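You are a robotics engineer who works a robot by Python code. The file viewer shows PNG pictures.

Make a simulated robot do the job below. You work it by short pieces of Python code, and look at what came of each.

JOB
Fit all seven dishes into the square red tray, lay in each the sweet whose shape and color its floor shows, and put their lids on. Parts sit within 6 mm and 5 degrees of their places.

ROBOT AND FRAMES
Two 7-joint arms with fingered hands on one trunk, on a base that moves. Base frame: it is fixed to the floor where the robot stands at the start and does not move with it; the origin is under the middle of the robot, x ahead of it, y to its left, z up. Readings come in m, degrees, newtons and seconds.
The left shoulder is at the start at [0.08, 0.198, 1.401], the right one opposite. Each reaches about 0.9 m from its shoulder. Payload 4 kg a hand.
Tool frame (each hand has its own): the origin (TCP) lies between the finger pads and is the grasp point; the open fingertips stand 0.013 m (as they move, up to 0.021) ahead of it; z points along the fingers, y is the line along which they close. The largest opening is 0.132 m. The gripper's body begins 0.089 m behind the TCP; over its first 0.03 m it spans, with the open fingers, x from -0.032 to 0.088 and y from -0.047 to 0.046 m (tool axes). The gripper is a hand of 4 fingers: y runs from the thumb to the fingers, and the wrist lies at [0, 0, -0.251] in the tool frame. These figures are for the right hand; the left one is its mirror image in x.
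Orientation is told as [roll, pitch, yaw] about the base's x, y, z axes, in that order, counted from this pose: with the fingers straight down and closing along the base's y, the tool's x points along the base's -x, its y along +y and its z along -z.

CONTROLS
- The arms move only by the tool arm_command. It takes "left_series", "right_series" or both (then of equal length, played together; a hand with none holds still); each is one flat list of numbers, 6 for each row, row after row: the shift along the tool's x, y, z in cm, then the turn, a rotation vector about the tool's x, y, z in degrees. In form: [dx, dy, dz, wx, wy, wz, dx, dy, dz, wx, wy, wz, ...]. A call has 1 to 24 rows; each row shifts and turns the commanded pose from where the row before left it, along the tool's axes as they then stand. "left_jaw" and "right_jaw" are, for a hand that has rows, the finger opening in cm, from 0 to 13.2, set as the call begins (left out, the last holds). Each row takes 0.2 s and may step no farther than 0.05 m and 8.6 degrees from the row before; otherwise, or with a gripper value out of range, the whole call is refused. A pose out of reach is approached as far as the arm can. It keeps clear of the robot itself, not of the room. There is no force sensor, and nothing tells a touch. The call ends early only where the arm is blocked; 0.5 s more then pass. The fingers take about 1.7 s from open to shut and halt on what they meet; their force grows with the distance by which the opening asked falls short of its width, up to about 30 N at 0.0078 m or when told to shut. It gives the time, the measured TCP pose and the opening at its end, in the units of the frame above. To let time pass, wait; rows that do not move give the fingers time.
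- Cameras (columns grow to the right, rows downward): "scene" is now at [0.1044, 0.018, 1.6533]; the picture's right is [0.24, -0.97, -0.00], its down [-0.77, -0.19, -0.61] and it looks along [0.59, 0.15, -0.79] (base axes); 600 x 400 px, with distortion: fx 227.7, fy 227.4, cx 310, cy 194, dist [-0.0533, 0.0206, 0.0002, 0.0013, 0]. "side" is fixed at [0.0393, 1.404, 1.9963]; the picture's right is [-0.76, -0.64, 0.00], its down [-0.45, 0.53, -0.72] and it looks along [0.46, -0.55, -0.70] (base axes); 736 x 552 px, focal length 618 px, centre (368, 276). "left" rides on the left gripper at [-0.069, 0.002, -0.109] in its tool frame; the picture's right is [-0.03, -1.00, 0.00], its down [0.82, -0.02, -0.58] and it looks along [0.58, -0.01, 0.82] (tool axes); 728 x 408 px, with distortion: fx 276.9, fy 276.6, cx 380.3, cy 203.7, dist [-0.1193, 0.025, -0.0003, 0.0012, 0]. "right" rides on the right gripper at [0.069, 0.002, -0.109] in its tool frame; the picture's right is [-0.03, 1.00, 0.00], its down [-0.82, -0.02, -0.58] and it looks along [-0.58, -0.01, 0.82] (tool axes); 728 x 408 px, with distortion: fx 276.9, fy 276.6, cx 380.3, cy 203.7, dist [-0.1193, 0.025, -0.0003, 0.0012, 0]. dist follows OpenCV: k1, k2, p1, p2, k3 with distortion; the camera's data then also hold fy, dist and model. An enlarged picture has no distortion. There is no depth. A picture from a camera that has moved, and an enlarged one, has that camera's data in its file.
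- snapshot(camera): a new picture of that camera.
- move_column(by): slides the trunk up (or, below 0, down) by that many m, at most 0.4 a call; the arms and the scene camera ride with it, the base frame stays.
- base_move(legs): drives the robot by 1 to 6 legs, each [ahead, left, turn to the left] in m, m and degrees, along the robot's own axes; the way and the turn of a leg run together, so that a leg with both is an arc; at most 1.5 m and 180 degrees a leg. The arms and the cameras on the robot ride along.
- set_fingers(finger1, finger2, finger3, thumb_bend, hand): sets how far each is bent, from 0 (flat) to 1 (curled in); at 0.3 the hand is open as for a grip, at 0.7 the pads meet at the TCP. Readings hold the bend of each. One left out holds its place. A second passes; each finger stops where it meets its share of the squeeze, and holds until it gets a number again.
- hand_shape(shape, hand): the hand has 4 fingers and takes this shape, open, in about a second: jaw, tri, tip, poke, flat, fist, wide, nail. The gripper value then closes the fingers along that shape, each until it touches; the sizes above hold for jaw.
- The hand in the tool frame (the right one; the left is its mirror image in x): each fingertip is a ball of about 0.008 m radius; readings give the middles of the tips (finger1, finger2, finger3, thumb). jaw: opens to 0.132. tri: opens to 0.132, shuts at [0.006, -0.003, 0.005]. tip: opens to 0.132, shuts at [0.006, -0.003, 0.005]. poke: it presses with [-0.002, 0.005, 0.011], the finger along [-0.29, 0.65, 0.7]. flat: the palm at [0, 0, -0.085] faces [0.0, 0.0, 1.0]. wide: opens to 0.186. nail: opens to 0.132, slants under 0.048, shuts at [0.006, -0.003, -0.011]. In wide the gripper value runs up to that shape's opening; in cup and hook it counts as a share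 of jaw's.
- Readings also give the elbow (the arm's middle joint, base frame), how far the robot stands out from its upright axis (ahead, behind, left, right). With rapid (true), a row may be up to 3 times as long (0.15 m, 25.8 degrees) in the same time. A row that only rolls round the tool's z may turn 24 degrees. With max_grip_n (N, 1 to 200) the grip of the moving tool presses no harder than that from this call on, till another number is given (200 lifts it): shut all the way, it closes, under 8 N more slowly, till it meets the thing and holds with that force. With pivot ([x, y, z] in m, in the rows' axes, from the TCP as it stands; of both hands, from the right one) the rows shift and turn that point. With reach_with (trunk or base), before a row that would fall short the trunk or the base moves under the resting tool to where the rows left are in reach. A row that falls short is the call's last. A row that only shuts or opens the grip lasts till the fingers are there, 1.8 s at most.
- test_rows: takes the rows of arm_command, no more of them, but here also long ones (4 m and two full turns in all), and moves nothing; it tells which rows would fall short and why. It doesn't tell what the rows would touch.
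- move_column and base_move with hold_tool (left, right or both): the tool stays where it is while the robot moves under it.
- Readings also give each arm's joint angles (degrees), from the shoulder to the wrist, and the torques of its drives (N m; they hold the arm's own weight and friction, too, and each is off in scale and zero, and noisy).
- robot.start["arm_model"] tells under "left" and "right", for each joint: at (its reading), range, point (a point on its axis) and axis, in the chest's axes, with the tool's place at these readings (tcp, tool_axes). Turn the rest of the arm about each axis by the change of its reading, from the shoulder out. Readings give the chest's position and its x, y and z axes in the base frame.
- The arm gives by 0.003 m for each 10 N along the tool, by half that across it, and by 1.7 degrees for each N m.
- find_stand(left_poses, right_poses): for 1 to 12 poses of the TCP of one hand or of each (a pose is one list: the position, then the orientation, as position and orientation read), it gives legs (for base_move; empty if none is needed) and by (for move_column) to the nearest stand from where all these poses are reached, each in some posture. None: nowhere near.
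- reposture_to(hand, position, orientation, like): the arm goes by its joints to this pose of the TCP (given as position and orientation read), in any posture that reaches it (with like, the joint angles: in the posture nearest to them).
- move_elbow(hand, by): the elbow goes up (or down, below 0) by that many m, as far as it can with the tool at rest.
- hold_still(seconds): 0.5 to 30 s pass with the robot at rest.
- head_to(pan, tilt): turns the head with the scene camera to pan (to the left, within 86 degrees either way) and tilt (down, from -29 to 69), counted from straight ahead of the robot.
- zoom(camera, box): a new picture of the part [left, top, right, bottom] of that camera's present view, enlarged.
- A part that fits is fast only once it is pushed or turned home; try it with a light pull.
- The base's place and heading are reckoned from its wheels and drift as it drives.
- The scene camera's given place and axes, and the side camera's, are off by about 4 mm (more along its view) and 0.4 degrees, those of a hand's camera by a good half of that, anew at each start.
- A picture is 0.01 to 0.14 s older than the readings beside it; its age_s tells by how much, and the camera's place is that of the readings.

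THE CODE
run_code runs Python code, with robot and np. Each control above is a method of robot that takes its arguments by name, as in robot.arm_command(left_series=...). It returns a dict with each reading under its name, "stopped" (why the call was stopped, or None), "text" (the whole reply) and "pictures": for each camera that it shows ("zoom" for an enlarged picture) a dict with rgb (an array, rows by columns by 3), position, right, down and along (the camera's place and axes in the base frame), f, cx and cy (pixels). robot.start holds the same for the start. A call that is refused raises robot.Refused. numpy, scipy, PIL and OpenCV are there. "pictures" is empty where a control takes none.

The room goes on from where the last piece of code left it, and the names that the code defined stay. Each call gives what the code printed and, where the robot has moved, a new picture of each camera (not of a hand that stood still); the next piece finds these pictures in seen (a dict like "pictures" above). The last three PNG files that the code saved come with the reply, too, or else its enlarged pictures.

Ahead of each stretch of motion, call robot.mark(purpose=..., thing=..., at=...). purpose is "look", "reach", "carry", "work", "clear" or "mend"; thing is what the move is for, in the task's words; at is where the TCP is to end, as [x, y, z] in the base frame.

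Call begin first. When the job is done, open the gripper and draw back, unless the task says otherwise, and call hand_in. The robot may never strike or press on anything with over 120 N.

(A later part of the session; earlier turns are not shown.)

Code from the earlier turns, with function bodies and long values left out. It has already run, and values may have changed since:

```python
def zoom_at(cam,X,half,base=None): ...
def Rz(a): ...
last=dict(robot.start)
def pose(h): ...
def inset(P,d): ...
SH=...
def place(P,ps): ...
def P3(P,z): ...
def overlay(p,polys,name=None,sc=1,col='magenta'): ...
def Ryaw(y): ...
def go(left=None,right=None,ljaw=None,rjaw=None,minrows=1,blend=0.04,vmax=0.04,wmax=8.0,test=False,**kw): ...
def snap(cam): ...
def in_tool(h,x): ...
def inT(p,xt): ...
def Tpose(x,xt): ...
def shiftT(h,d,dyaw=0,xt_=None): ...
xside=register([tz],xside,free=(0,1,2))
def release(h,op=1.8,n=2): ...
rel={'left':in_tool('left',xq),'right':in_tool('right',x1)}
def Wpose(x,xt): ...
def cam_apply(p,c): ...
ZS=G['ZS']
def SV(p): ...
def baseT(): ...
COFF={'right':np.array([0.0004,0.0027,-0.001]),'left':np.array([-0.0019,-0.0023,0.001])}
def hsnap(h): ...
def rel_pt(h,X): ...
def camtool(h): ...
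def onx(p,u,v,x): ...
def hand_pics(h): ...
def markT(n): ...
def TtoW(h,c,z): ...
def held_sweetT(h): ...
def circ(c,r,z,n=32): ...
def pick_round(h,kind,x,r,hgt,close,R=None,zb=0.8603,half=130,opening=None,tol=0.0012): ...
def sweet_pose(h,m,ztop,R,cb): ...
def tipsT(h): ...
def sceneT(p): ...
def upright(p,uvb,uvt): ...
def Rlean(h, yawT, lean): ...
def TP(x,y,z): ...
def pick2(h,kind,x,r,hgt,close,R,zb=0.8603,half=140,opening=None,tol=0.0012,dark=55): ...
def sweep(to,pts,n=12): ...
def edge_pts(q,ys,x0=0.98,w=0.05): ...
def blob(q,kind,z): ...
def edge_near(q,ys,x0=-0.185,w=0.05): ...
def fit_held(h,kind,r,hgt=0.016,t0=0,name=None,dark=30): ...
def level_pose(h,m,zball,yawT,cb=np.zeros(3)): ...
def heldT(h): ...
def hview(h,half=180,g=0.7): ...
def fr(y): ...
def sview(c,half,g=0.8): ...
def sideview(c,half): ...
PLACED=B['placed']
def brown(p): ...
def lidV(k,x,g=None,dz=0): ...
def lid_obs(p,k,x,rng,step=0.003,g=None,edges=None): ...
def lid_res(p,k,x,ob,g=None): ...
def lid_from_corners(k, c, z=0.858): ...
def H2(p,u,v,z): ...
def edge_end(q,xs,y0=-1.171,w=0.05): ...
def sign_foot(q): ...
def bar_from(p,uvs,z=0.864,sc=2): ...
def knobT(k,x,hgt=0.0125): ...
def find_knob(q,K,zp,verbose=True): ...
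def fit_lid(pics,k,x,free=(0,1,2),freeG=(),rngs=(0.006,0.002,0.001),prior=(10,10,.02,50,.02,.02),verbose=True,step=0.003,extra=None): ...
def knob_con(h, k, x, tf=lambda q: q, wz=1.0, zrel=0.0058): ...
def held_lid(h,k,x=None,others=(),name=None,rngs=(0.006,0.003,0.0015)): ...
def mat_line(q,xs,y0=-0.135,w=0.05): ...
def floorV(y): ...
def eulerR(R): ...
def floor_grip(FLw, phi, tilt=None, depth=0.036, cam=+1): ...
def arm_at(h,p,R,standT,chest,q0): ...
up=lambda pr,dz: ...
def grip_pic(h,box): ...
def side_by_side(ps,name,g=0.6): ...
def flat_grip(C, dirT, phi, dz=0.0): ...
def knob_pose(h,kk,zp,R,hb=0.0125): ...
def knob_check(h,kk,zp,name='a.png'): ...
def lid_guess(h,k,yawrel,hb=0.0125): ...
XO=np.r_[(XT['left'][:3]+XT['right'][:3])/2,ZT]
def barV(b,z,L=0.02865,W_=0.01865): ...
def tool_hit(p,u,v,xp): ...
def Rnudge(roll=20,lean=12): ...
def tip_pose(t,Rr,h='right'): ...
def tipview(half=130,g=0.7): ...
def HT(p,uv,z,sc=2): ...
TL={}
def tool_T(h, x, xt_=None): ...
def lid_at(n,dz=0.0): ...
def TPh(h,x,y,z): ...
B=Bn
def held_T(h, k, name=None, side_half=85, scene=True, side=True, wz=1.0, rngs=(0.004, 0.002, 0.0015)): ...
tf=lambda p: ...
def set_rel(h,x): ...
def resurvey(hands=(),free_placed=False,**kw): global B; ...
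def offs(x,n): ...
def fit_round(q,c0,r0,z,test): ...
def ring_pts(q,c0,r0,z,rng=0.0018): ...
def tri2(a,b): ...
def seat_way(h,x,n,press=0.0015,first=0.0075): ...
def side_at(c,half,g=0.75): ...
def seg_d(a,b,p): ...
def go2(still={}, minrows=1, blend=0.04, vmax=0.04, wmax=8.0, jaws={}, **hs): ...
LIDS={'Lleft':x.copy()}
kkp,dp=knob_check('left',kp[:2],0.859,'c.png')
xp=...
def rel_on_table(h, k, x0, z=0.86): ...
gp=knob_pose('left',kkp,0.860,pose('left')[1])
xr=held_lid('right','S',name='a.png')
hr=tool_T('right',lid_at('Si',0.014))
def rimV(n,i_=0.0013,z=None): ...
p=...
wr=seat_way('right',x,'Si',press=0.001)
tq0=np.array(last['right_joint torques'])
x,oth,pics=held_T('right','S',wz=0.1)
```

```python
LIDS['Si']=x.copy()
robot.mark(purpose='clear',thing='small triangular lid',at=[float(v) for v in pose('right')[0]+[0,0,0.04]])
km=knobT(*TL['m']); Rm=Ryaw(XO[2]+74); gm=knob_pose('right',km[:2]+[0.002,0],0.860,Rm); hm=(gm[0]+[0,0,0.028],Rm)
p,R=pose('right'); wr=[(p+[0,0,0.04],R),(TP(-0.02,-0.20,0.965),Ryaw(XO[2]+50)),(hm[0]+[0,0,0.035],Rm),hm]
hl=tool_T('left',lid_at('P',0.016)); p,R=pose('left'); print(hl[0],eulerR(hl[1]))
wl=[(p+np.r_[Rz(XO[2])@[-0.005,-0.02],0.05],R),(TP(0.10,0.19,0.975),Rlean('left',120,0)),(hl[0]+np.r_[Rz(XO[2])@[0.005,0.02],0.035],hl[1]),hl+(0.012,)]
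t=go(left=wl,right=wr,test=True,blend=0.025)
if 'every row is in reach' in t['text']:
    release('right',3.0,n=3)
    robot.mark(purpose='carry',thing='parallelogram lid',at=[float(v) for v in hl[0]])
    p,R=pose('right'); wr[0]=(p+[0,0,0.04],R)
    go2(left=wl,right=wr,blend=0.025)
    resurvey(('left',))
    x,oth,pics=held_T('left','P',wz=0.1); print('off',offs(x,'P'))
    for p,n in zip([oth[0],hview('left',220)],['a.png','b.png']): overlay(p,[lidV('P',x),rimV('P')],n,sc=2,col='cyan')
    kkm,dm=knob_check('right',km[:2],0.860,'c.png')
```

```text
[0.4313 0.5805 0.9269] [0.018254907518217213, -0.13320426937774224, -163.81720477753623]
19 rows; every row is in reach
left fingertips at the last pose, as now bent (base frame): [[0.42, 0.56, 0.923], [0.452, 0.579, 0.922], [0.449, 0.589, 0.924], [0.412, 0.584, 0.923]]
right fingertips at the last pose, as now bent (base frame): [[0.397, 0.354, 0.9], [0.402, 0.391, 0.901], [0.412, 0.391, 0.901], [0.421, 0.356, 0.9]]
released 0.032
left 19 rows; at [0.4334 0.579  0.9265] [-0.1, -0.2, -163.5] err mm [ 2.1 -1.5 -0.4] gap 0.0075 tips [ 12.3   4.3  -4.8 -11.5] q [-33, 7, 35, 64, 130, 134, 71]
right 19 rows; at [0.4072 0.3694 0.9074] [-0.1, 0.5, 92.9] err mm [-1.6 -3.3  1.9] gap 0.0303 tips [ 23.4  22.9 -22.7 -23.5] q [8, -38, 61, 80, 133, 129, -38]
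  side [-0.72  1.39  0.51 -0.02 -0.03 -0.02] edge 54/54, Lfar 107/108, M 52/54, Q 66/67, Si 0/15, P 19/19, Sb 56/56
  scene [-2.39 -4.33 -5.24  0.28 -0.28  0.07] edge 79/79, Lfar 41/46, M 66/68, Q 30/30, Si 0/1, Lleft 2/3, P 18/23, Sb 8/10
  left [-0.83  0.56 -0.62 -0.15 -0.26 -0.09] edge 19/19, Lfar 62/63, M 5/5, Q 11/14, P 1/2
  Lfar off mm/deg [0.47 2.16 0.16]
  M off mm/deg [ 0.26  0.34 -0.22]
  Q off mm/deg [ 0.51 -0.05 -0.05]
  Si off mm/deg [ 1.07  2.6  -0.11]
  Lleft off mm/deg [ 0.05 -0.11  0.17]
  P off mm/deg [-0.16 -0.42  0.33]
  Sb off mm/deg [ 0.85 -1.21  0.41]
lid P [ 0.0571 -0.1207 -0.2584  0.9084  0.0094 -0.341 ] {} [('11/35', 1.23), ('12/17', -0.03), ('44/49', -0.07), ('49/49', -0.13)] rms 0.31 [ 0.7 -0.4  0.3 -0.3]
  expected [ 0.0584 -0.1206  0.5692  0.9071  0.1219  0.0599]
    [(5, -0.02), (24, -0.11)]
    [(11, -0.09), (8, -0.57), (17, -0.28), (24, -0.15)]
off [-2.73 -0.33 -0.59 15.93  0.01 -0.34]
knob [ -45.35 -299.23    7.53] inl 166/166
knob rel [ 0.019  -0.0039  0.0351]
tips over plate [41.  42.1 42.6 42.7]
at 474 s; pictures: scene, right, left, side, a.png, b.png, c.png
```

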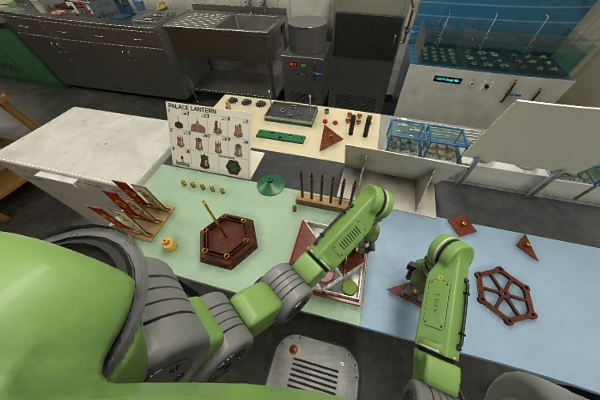

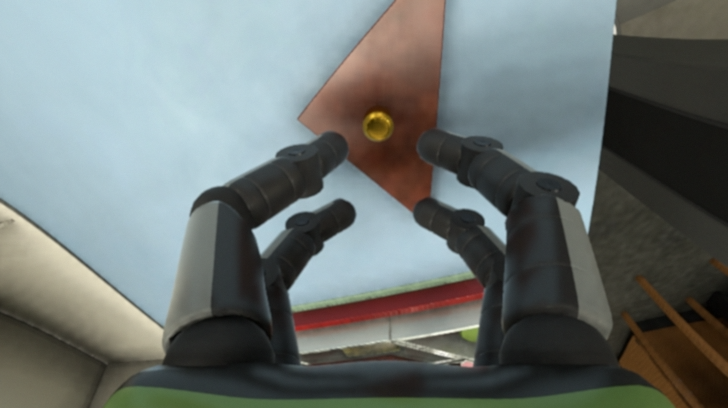

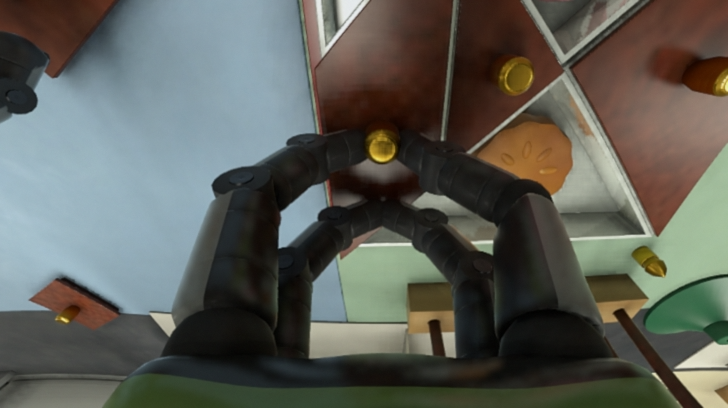

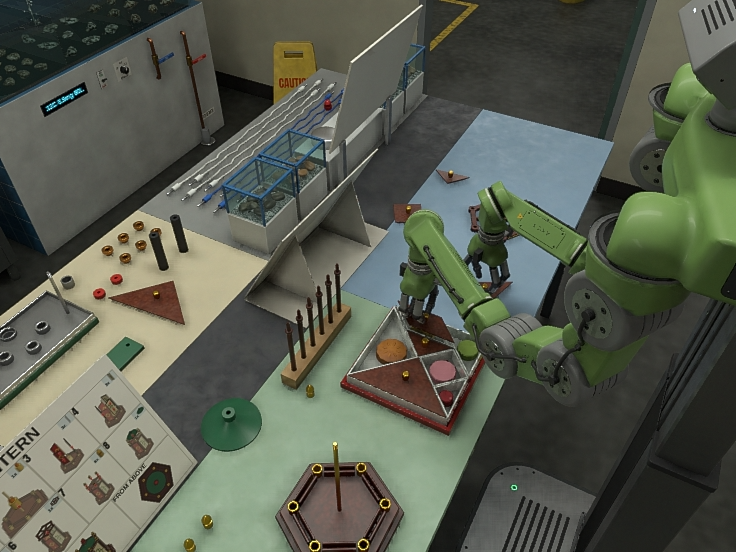

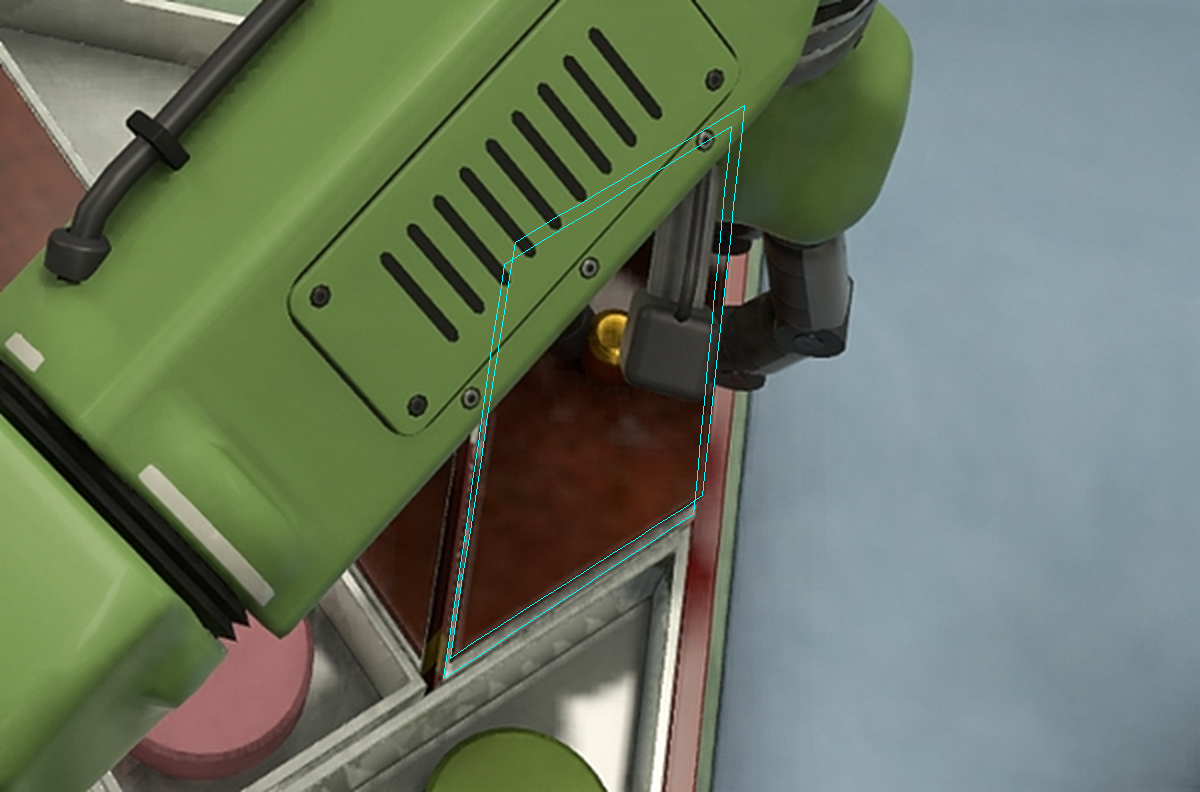

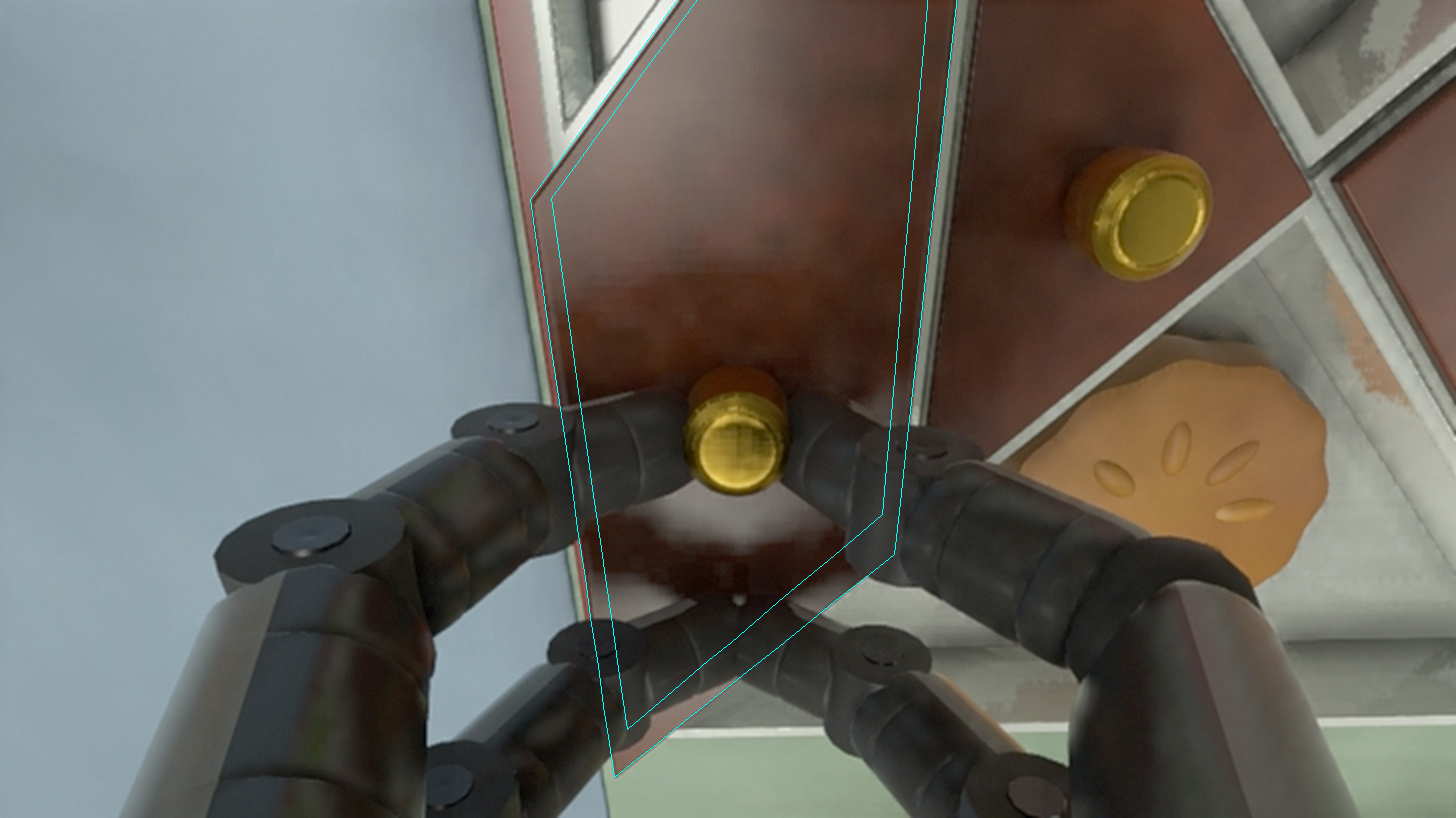

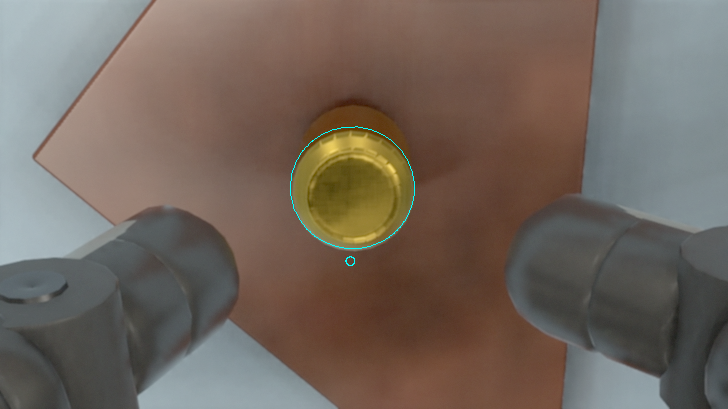

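```python
xS=fit_lid(pics+[oth[1],side_at((0,-0.03,0.89),40,1.0)],'S',lid_at('Si'),free=(0,1,2,3,4,5),rngs=(0.002,0.0015),prior=(10,10,.05,10,.03,.03)); print('Si lid off',offs(xS,'Si'))
p=side_at((0.0,-0.05,0.89),42); overlay(p,[lidV('S',lid_at('Si'))],'a.png',sc=2,col='cyan')
for h in ('left','right'):
    q=snap(h); P_,R_=pose(h); A=np.array([q['right'],q['down'],q['along']]).T
    print(h,(R_.T@(q['position']-P_)).round(4),(R_.T@A).round(3).tolist(),COFF[h])
```

```text
lid S [ 0.0016 -0.0576 -0.0233  0.8931  0.4278 -0.0555] {} [('32/32', -0.22), ('67/69', -0.03), ('49/59', -0.25)] rms 0.23 
Si lid off [ 0.55 -0.22  0.09  0.71  0.43 -0.06]
left [-0.0685  0.0013 -0.109 ] [[-0.025, 0.816, 0.578], [-1.0, -0.021, -0.015], [-0.0, -0.578, 0.816]] [-0.0019 -0.0023  0.001 ]
right [ 0.0673  0.0013 -0.1072] [[-0.027, -0.816, -0.578], [1.0, -0.021, -0.016], [0.0, -0.578, 0.816]] [ 0.0004  0.0027 -0.001 ]
at 474 s; pictures: a.png
```

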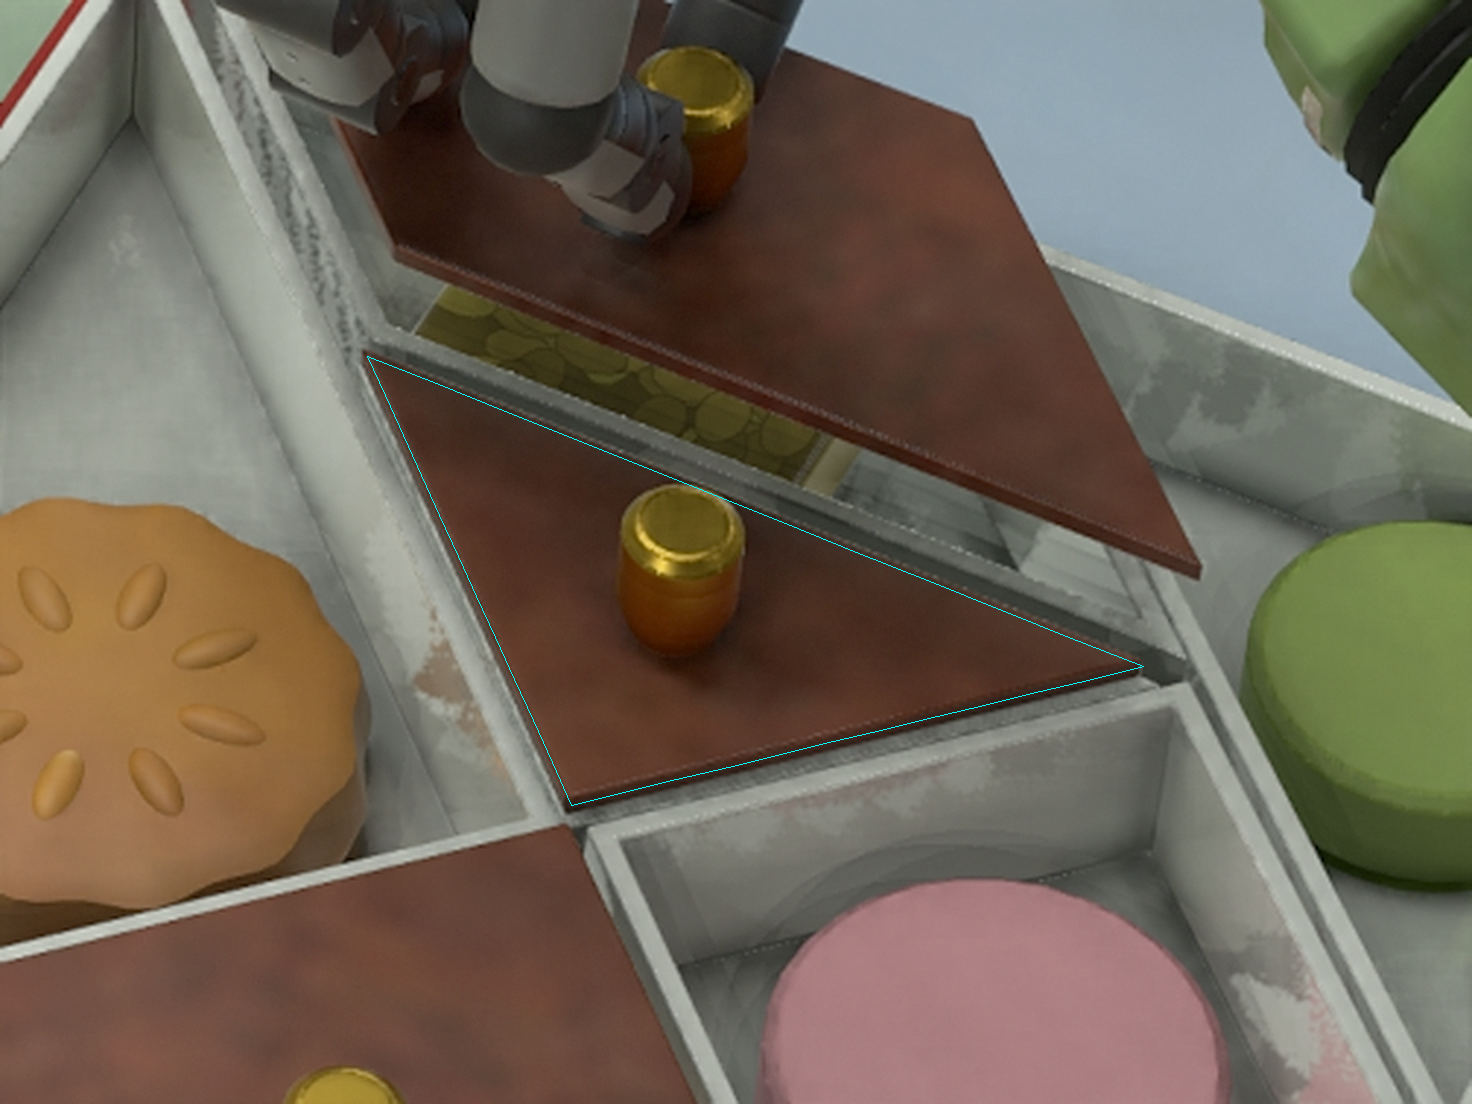

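```python
LIDS['Si']=xS.copy()
MOUNT={'left':np.array([-0.069,0.002,-0.109]),'right':np.array([0.069,0.002,-0.109])}
def fixpose(*hs):
    for h in hs:
        q=snap(h); R_=pose(h)[1]; P_=q['position']-R_@MOUNT[h]; print(' fix',h,((P_-pose(h)[0])*1e3).round(1)); last[h+'_position']=[float(v) for v in P_]
fixpose('left','right')
kkm,dm=knob_check('right',kkm,0.860,'c.png')
xm=fit_lid([inT(p,XO) for p in hand_pics('right')],'M',np.r_[TL['m'][1][:2]+kkm-km[:2],TL['m'][1][2],0.86,0,0],free=(0,1,2,3),rngs=(0.006,0.003,0.0015)); print(knobT('M',xm).round(4))
set_rel('left',x); wl=seat_way('left',x,'P',press=0.001,first=0.008); print([(w[0]-pose('left')[0]).round(4) for w in wl])
gm=knob_pose('right',knobT('M',xm)[:2],0.860,Ryaw(last['right_orientation'][2]))
tq0=np.array(last['left_joint torques'])
robot.mark(purpose='carry',thing='parallelogram lid',at=[float(v) for v in wl[-1][0]])
go2(left=wl,right=[(gm[0]+[0,0,0.012],gm[1],0.015),gm+(0.007,)],blend=0.002)
print('torque change',(np.array(last['left_joint torques'])-tq0).round(1)); fixpose('left','right')
resurvey(('left',),verbose=False)
x,oth,pics=held_T('left','P',wz=0.1,side_half=50); print('off',offs(x,'P'))
overlay(side_at((0.03,-0.08,0.89),42),[],'a.png',sc=2); overlay(hview('left',200),[],'b.png',sc=2)
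kkm2,dm=knob_check('right',kkm,0.860,'c.png')
```

```text
fix left [ 0.3  0.8 -0. ]
 fix right [ 0.6  1.7 -1.8]
knob [ -45.35 -299.22    7.53] inl 163/163
knob rel [ 0.0206 -0.0032  0.0333]
tips over plate [39.2 40.3 40.8 40.9]
lid M [  -0.0789   -0.2887 -106.2318    0.8581    0.        0.    ] {} [('39/39', -0.02), ('40/42', 0.04), ('58/59', -0.01)] rms 0.14 
[-0.0451 -0.2985  0.8706]
[array([ 0.0023,  0.001 , -0.0079]), array([ 0.0023,  0.001 , -0.0169])]
left 6 rows; at [0.4358 0.5799 0.9114] [-0.3, -0.2, -163.0] err mm [-0.1 -0.9  1.8] gap 0.0076 tips [ 12.3   4.3  -4.8 -11.5] q [-32, 8, 32, 63, 133, 130, 73]
right 6 rows; at [0.4101 0.3708 0.8782] [0.1, 0.0, 92.8] err mm [-1.1  1.1  0.7] gap 0.0303 tips [ 22.8  22.9 -22.7 -23.5] q [8, -35, 56, 78, 137, 123, -35]
torque change [ 0.2 -0.9 -1.6 -1.2  0.   0.1 -0. ]
 fix left [-0.6  1.3  0.6]
 fix right [ 0.3  0.  -0.1]
lid P [ 0.0599 -0.1203  0.2764  0.8931  0.2818 -0.1655] {} [('11/11', 0.2), ('17/19', 0.06), ('50/52', -0.08), ('48/49', -0.14)] rms 0.20 [ 1.   0.2  0.4 -0.4]
  expected [ 0.0597 -0.1201  0.2218  0.8929  0.2092 -0.3496]
    [(3, -0.22), (24, -0.26)]
    [(11, 0.19), (10, 0.08), (27, -0.07), (24, -0.06)]
off [ 0.06  0.16 -0.05  0.72  0.28 -0.17]
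knob [ -46.11 -298.89    7.52] inl 189/194
knob rel [0.0204 0.0001 0.0056]
tips over plate [13.4 13.  13.4 13.2]
at 476 s; pictures: scene, right, left, side, a.png, b.png, c.png
```

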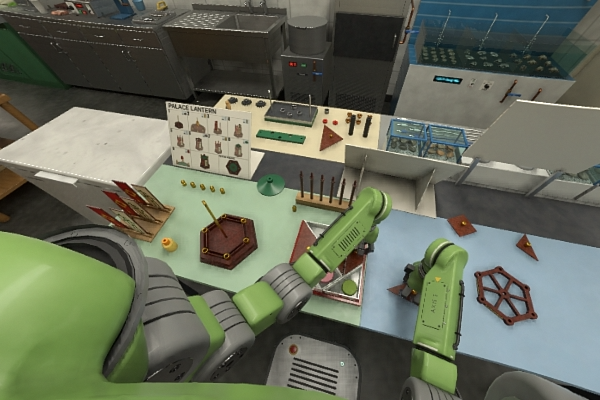

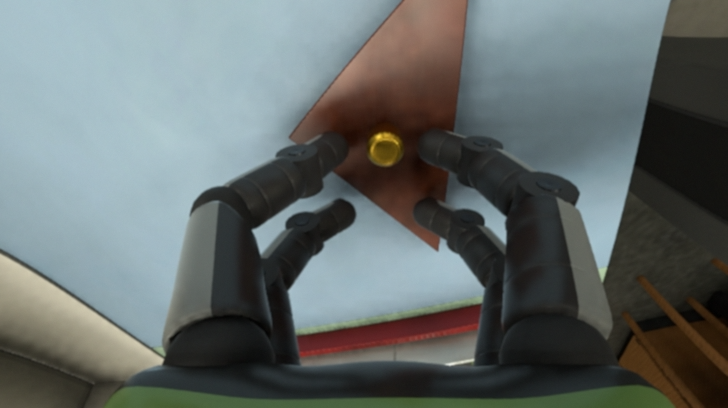

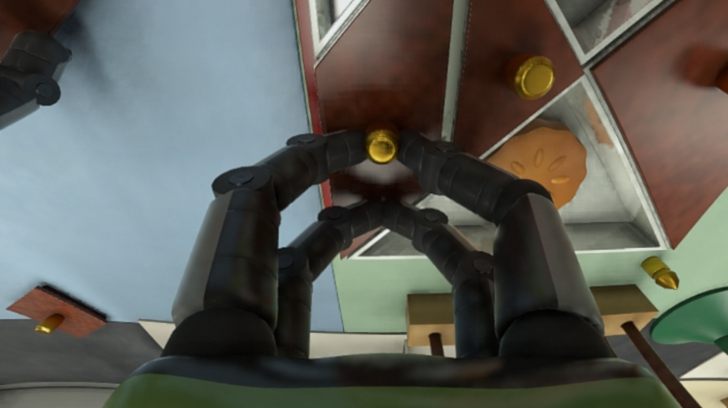

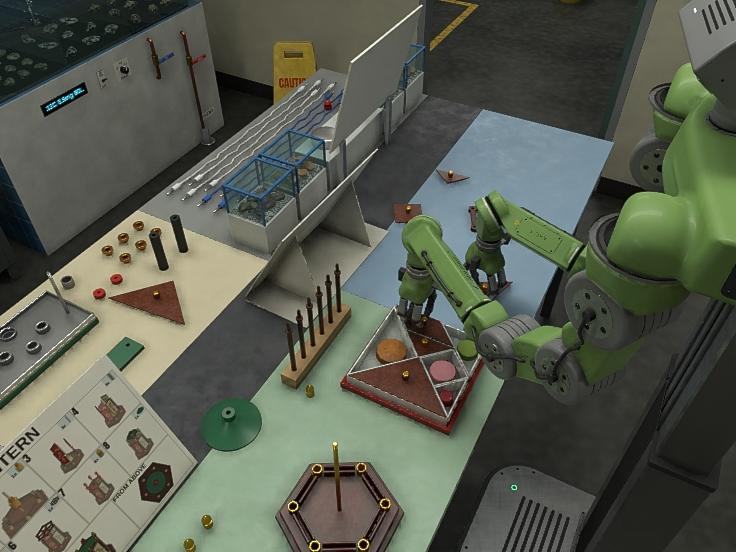

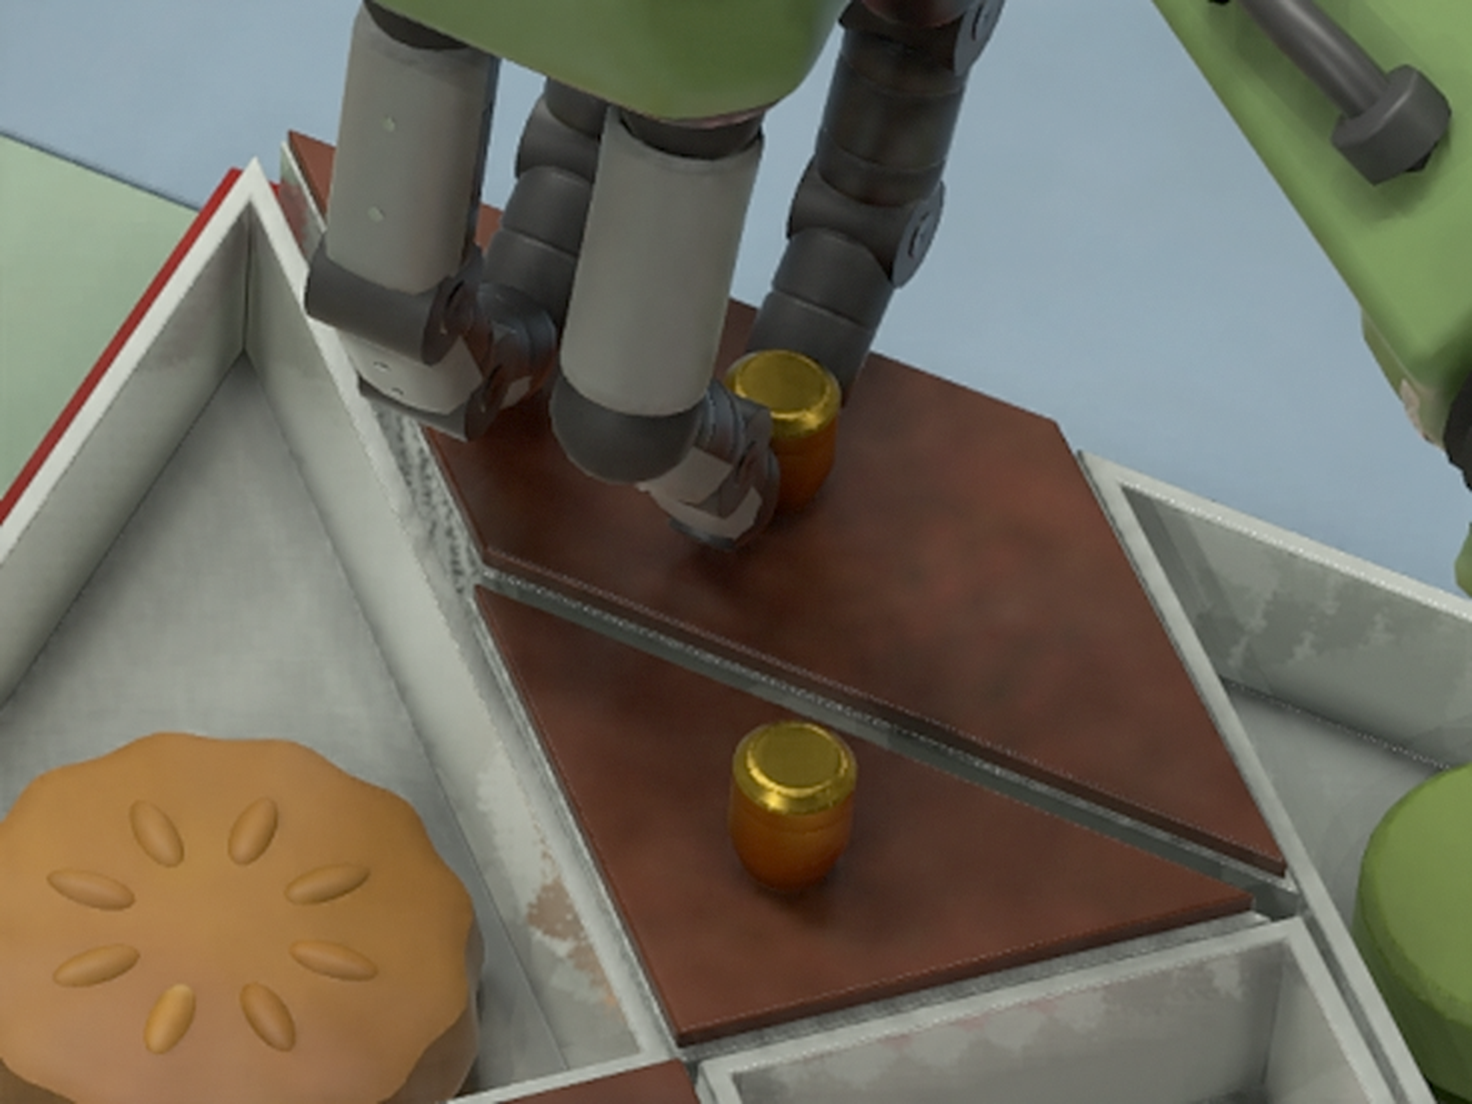

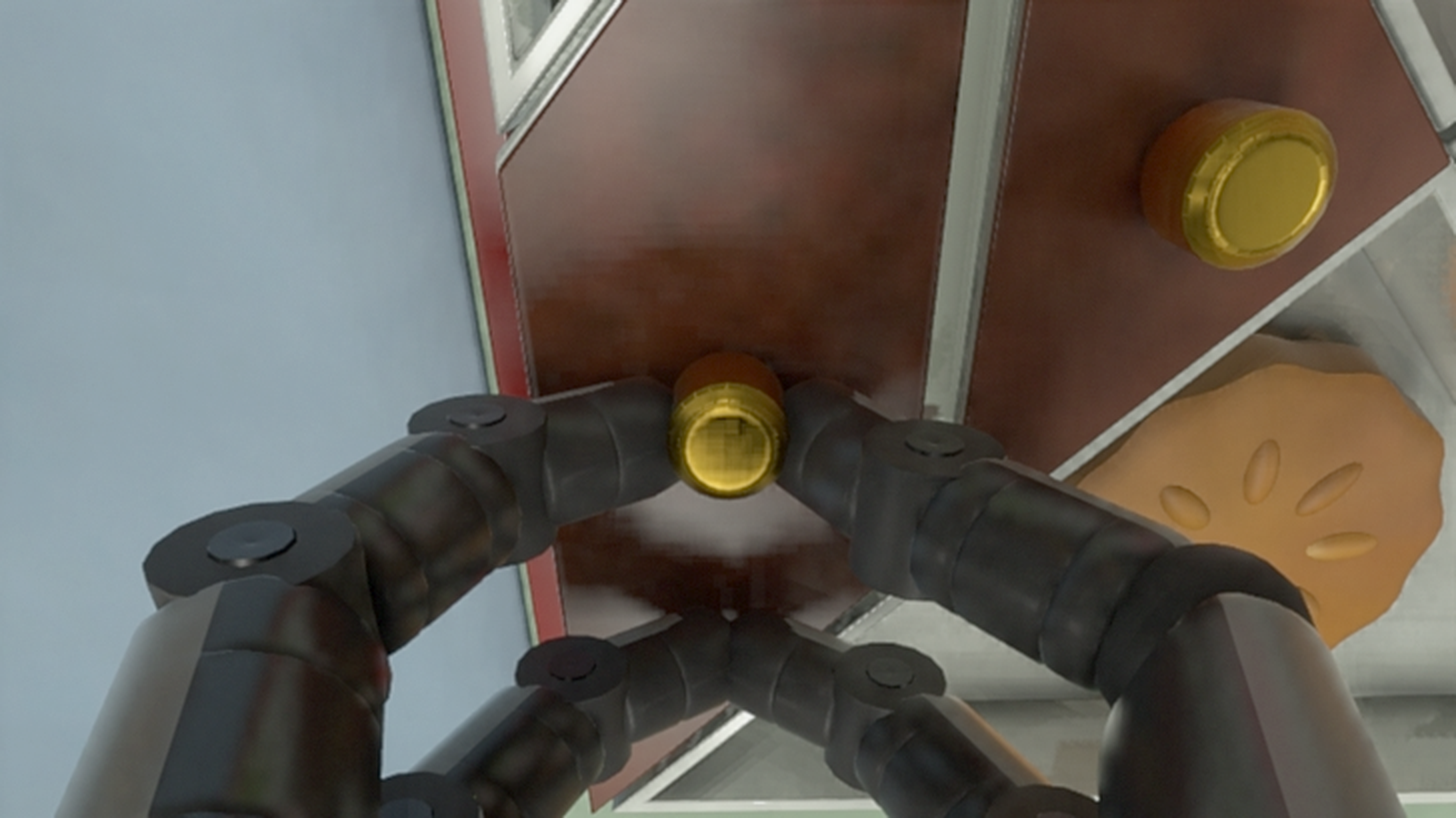

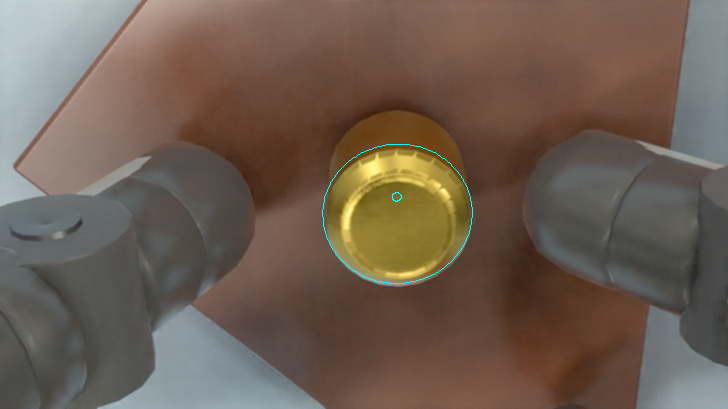

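```python
LIDS['P']=x.copy()
kq=knobT(*TL['q']); q0=last['right_joint angles']
for lean in (0,15,20,25,30):
    R_=Rlean('right',157,lean); g=knob_pose('right',kq[:2],0.859,R_)
    qq,e,Pj=arm_at('right',g[0],R_,baseT(),last['chest position'][2],[10,40,10,30,150,100,70])
    qq1,e1,_=arm_at('right',g[0]+[0,0,0.05],R_,baseT(),last['chest position'][2],qq)
    R2=Rlean('right',172,lean); g2=knob_pose('right',markT('Q'),0.893,R2); qq2,e2,Pj2=arm_at('right',g2[0],R2,baseT(),last['chest position'][2],[-45,-10,45,80,120,130,70])
    print(lean,qq.round(0),round(e,2),round(e1,2),Pj[[3,5]].round(3).tolist(),'| place',qq2.round(0),round(e2,2),Pj2[[3,5]].round(3).tolist())
gm=knob_pose('right',knobT('M',xm)[:2],0.8585,pose('right')[1]); print((gm[0]-pose('right')[0]).round(4))
```

```text
0 [ 23.  66. -12.  19. 160.  73.  69.] 5.2 3.95 [[-0.054, -0.358, 1.262], [0.204, -0.468, 1.138]] | place [-38. -12.  40.  79. 128. 137.  84.] 0.0 [[-0.279, -0.188, 1.104], [-0.041, -0.003, 1.162]]
15 [ 23.  65. -12.  19. 163.  63.  73.] 1.27 0.0 [[-0.057, -0.357, 1.255], [0.199, -0.466, 1.125]] | place [-46. -18.  37.  90. 124. 124.  98.] 0.0 [[-0.315, -0.21, 1.093], [-0.107, 0.007, 1.158]]
20 [ 23.  64. -11.  19. 164.  60.  74.] 0.0 0.0 [[-0.059, -0.356, 1.25], [0.196, -0.465, 1.119]] | place [-49. -20.  36.  93. 122. 120. 103.] 0.0 [[-0.325, -0.218, 1.09], [-0.129, 0.01, 1.153]]
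25 [ 23.  44.   4.  33. 162.  66.  72.] 0.0 0.0 [[-0.096, -0.34, 1.193], [0.176, -0.456, 1.112]] | place [-53. -22.  35.  94. 120. 116. 108.] 0.0 [[-0.333, -0.227, 1.088], [-0.15, 0.013, 1.146]]
30 [ 23.  36.   8.  41. 163.  64.  72.] 0.0 0.0 [[-0.119, -0.33, 1.167], [0.157, -0.448, 1.103]] | place [-56. -23.  34.  96. 117. 112. 113.] 0.0 [[-0.34, -0.236, 1.086], [-0.17, 0.015, 1.137]]
[ 0.0008 -0.0011 -0.0021]
at 476 s; pictures: none, as the robot has not moved
```

```python
robot.mark(purpose='reach',thing='medium triangular lid',at=[float(v) for v in gm[0]])
go2(still={'left':3.0},right=[gm+(0.004,)],minrows=3)
p,R=pose('left'); park=(TP(0.02,0.185,1.0),R)
wl=[(p+[0,0,0.045],R),park]
t=go(left=wl,test=True)
robot.mark(purpose='clear',thing='parallelogram lid',at=[float(v) for v in park[0]])
go2(still={'right':0.0},left=wl,blend=0.025)
fixpose('right'); print(last['right_fingertips'])
xmb=rel_on_table('right','M',xm,z=0.8585); overlay(inT(hsnap('right'),XO),[lidV('M',xmb)],'a.png',sc=2,col='cyan')
resurvey(()); overlay(sview((0,0),58),[lidV(PLACED[n][0],lid_at(n,0.0006)) for n in LIDS],'b.png',sc=2,col='cyan')
```

```text
right 3 rows; at [0.4119 0.3686 0.8764] [0.1, 0.0, 92.8] err mm [ 0.7 -1.1  0.4] gap 0.0303 tips [ 23.5  22.9 -22.7 -23.5] q [9, -35, 55, 78, 138, 123, -35]
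left 3 rows; at [0.4353 0.5798 0.9109] [-0.2, -0.3, -163.0] err mm  gap 0.0307 tips [ 25.1  22.9 -21.5 -21.9] q [-32, 8, 32, 63, 133, 130, 74]
10 rows; every row is in reach
left fingertips at the last pose, as now bent (base frame): [[0.307, 0.801, 0.993], [0.341, 0.813, 0.993], [0.328, 0.856, 0.993], [0.292, 0.846, 0.993]]
left 10 rows; at [0.3174 0.8304 0.9977] [-0.1, -0.4, -163.1] err mm [ 1.3  1.  -2.3] gap 0.0305 tips [ 22.   22.9 -23.5 -21.9] q [4, -26, 72, 69, 117, 151, 21]
right 10 rows; at [0.4109 0.3707 0.877 ] [0.1, 0.0, 92.8] err mm  gap 0.0097 tips [ 12.3   5.   -4.3 -12.8] q [9, -32, 50, 82, 137, 124, -36]
 fix right [ 0.4  0.1 -1.2]
[[0.0183, 0.0123, 0.0042], [-0.0184, 0.005, 0.004], [-0.0181, -0.0043, 0.0033], [0.0192, -0.0128, 0.004]]
lid M [  -0.0775   -0.2894 -104.134     0.8588    0.        0.    ] {} [('29/29', -0.16), ('39/39', 0.05), ('15/17', 0.28)] rms 0.19 [ 1.5 -0.2  0.1 -0.1]
  knob in tool [ 0.0187 -0.0014  0.0044]
  side [-1.11 -0.62  0.43  0.05 -0.07 -0.03] edge 9/9, Lfar 9/12, M 16/16, Q 36/37, Si 0/4, Sb 51/51
  scene [-3.09 -3.58 -5.57  0.25 -0.34  0.05] edge 114/114, ring 2/6, Lfar 112/114, M 68/68, Q 68/68, Si 0/2, Sb 56/56
  Lfar off mm/deg [0.44 2.17 0.15]
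  M off mm/deg [ 0.26  0.38 -0.22]
  Q off mm/deg [ 0.5  -0.07 -0.05]
  Si off mm/deg [ 1.08  2.59 -0.11]
  Lleft off mm/deg [ 0.05 -0.12  0.17]
  P off mm/deg [-0.15 -0.41  0.33]
  Sb off mm/deg [ 0.87 -1.22  0.4 ]
at 480 s; pictures: scene, right, left, side, a.png, b.png
```

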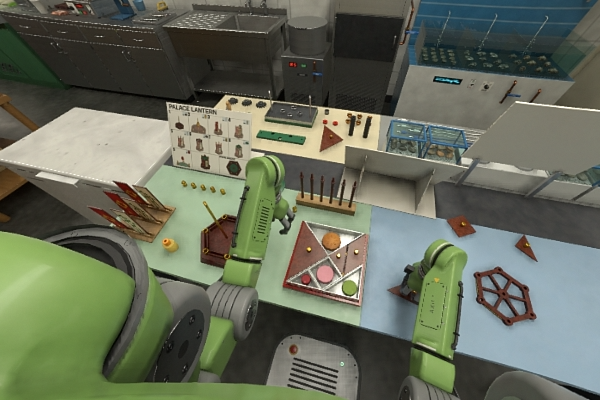

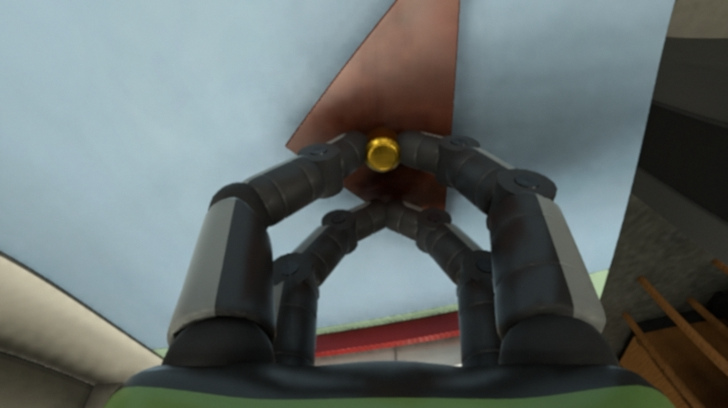

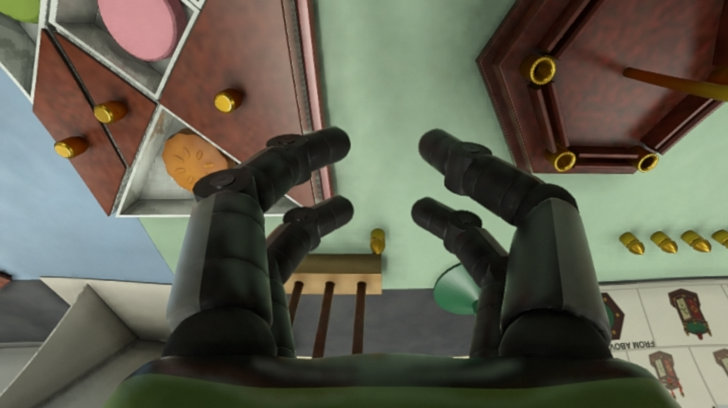

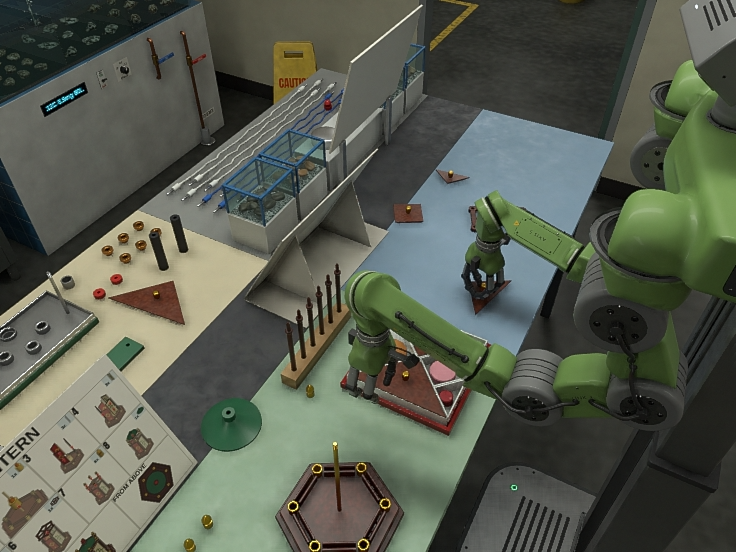

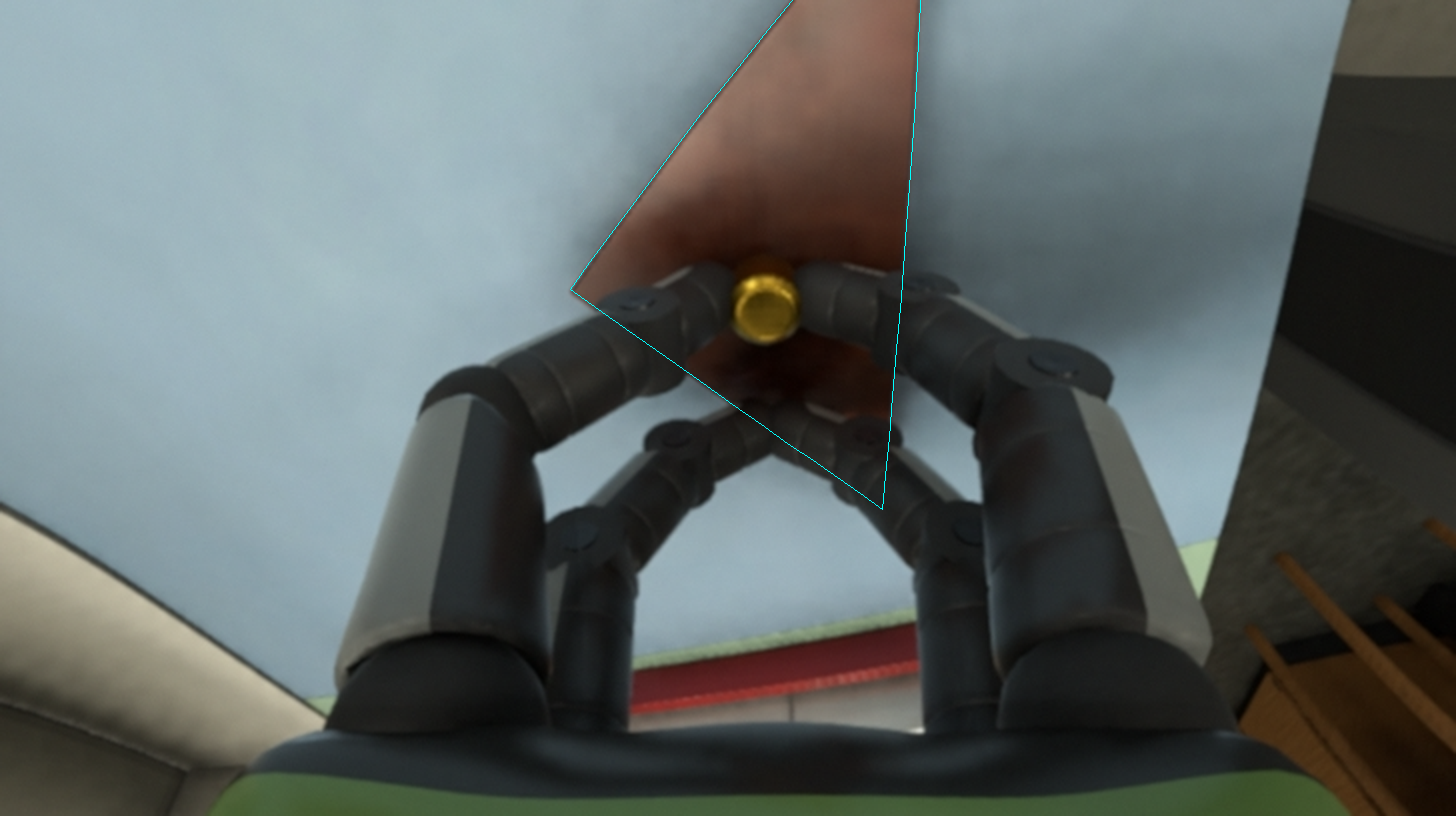

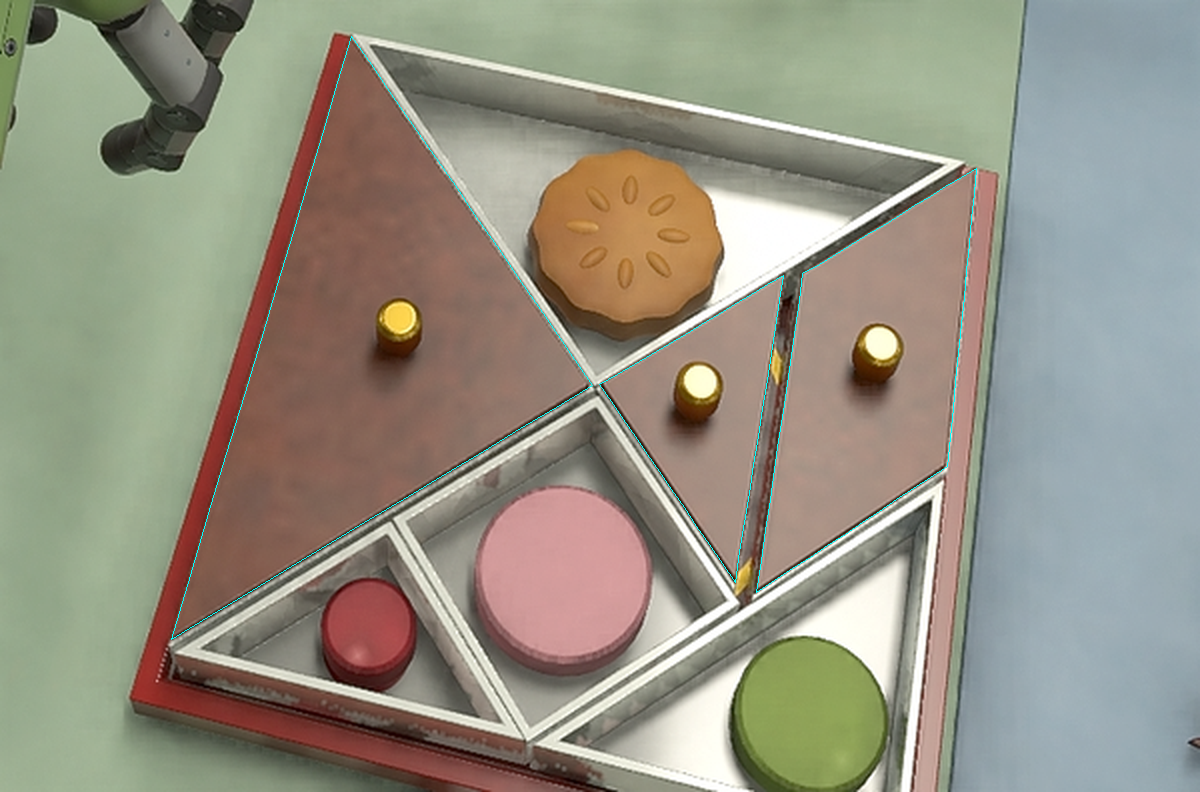

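```python
hr=tool_T('right',lid_at('M',0.016)); print(hr[0],eulerR(hr[1]))
p,R=pose('right'); y0=last['right_orientation'][2]
wr=[(p+[0,0,0.03],R,0.02),(p+np.r_[Rz(XO[2])@[0,0.02],0.08],Ryaw(y0-20)),(hr[0]+np.r_[Rz(XO[2])@[0.0,-0.02],0.032],hr[1]),hr+(0.012,)]
t=go(right=wr,test=True,blend=0.02)
if 'every row is in reach' in t['text']:
    robot.mark(purpose='carry',thing='medium triangular lid',at=[float(v) for v in hr[0]])
    go2(right=wr,blend=0.02); fixpose('right')
    resurvey(('right',))
    x,oth,pics=held_T('right','M',wz=0.1,side_half=50); print('off',offs(x,'M'))
    for p,n in zip([oth[0],hview('right',260),oth[1]],['a.png','b.png','c.png']): overlay(p,[lidV('M',x),rimV('M')],n,sc=2,col='cyan')
```

```text
[0.3216 0.5351 0.9278] [0.10000000000000173, 0.0, -28.3265809004615]
23 rows; every row is in reach
right fingertips at the last pose, as now bent (base frame): [[0.311, 0.553, 0.925], [0.34, 0.529, 0.925], [0.336, 0.522, 0.924], [0.299, 0.531, 0.924]]
right 23 rows; at [0.321  0.5355 0.93  ] [0.5, 0.2, -28.3] err mm [-0.6  0.4  2.2] gap 0.0097 tips [ 12.3   5.   -4.3 -12.8] q [-27, -16, 23, 108, 116, 153, 100]
 fix right [-1.  -2.1 -0.3]
  side [-0.8   0.49 -0.04  0.   -0.06 -0.04] edge 9/9, Lfar 12/13, M 1/2, Q 36/37, Si 0/3, P 1/1, Sb 51/51
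  scene [-0.98 -0.05 -2.93  0.02 -0.14  0.  ] edge 60/60, ring 1/3, Lfar 96/98, M 10/12, Q 52/52, Si 0/10, P 6/12, Sb 56/56
  right [ 0.06  0.7  -0.17 -0.09  0.03 -0.23] edge 8/9, ring 0/1, Lfar 32/32, M 2/2, Q 29/29, Si 0/12, Lleft 11/11
  Lfar off mm/deg [0.46 2.15 0.17]
  M off mm/deg [ 0.25  0.36 -0.22]
  Q off mm/deg [ 0.52 -0.08 -0.04]
  Si off mm/deg [ 1.06  2.6  -0.11]
  Lleft off mm/deg [ 0.04 -0.13  0.16]
  P off mm/deg [-0.15 -0.41  0.33]
  Sb off mm/deg [ 0.85 -1.22  0.4 ]
lid M [ -0.0594  -0.0565 136.402    0.9098   0.6599  -0.1033] {} [('18/18', 0.0), ('33/35', -0.0), ('21/27', -0.11)] rms 0.24 [-0.   0.  -0.  -0.2]
  expected [ -0.0585  -0.057  134.94     0.9101  -0.407   -0.1853]
    [(6, -0.23), (11, 0.04)]
    [(6, 0.23), (9, 0.4)]
off [ 0.29  3.11  1.62 17.34  0.66 -0.1 ]
at 486 s; pictures: scene, right, side, a.png, b.png, c.png
```

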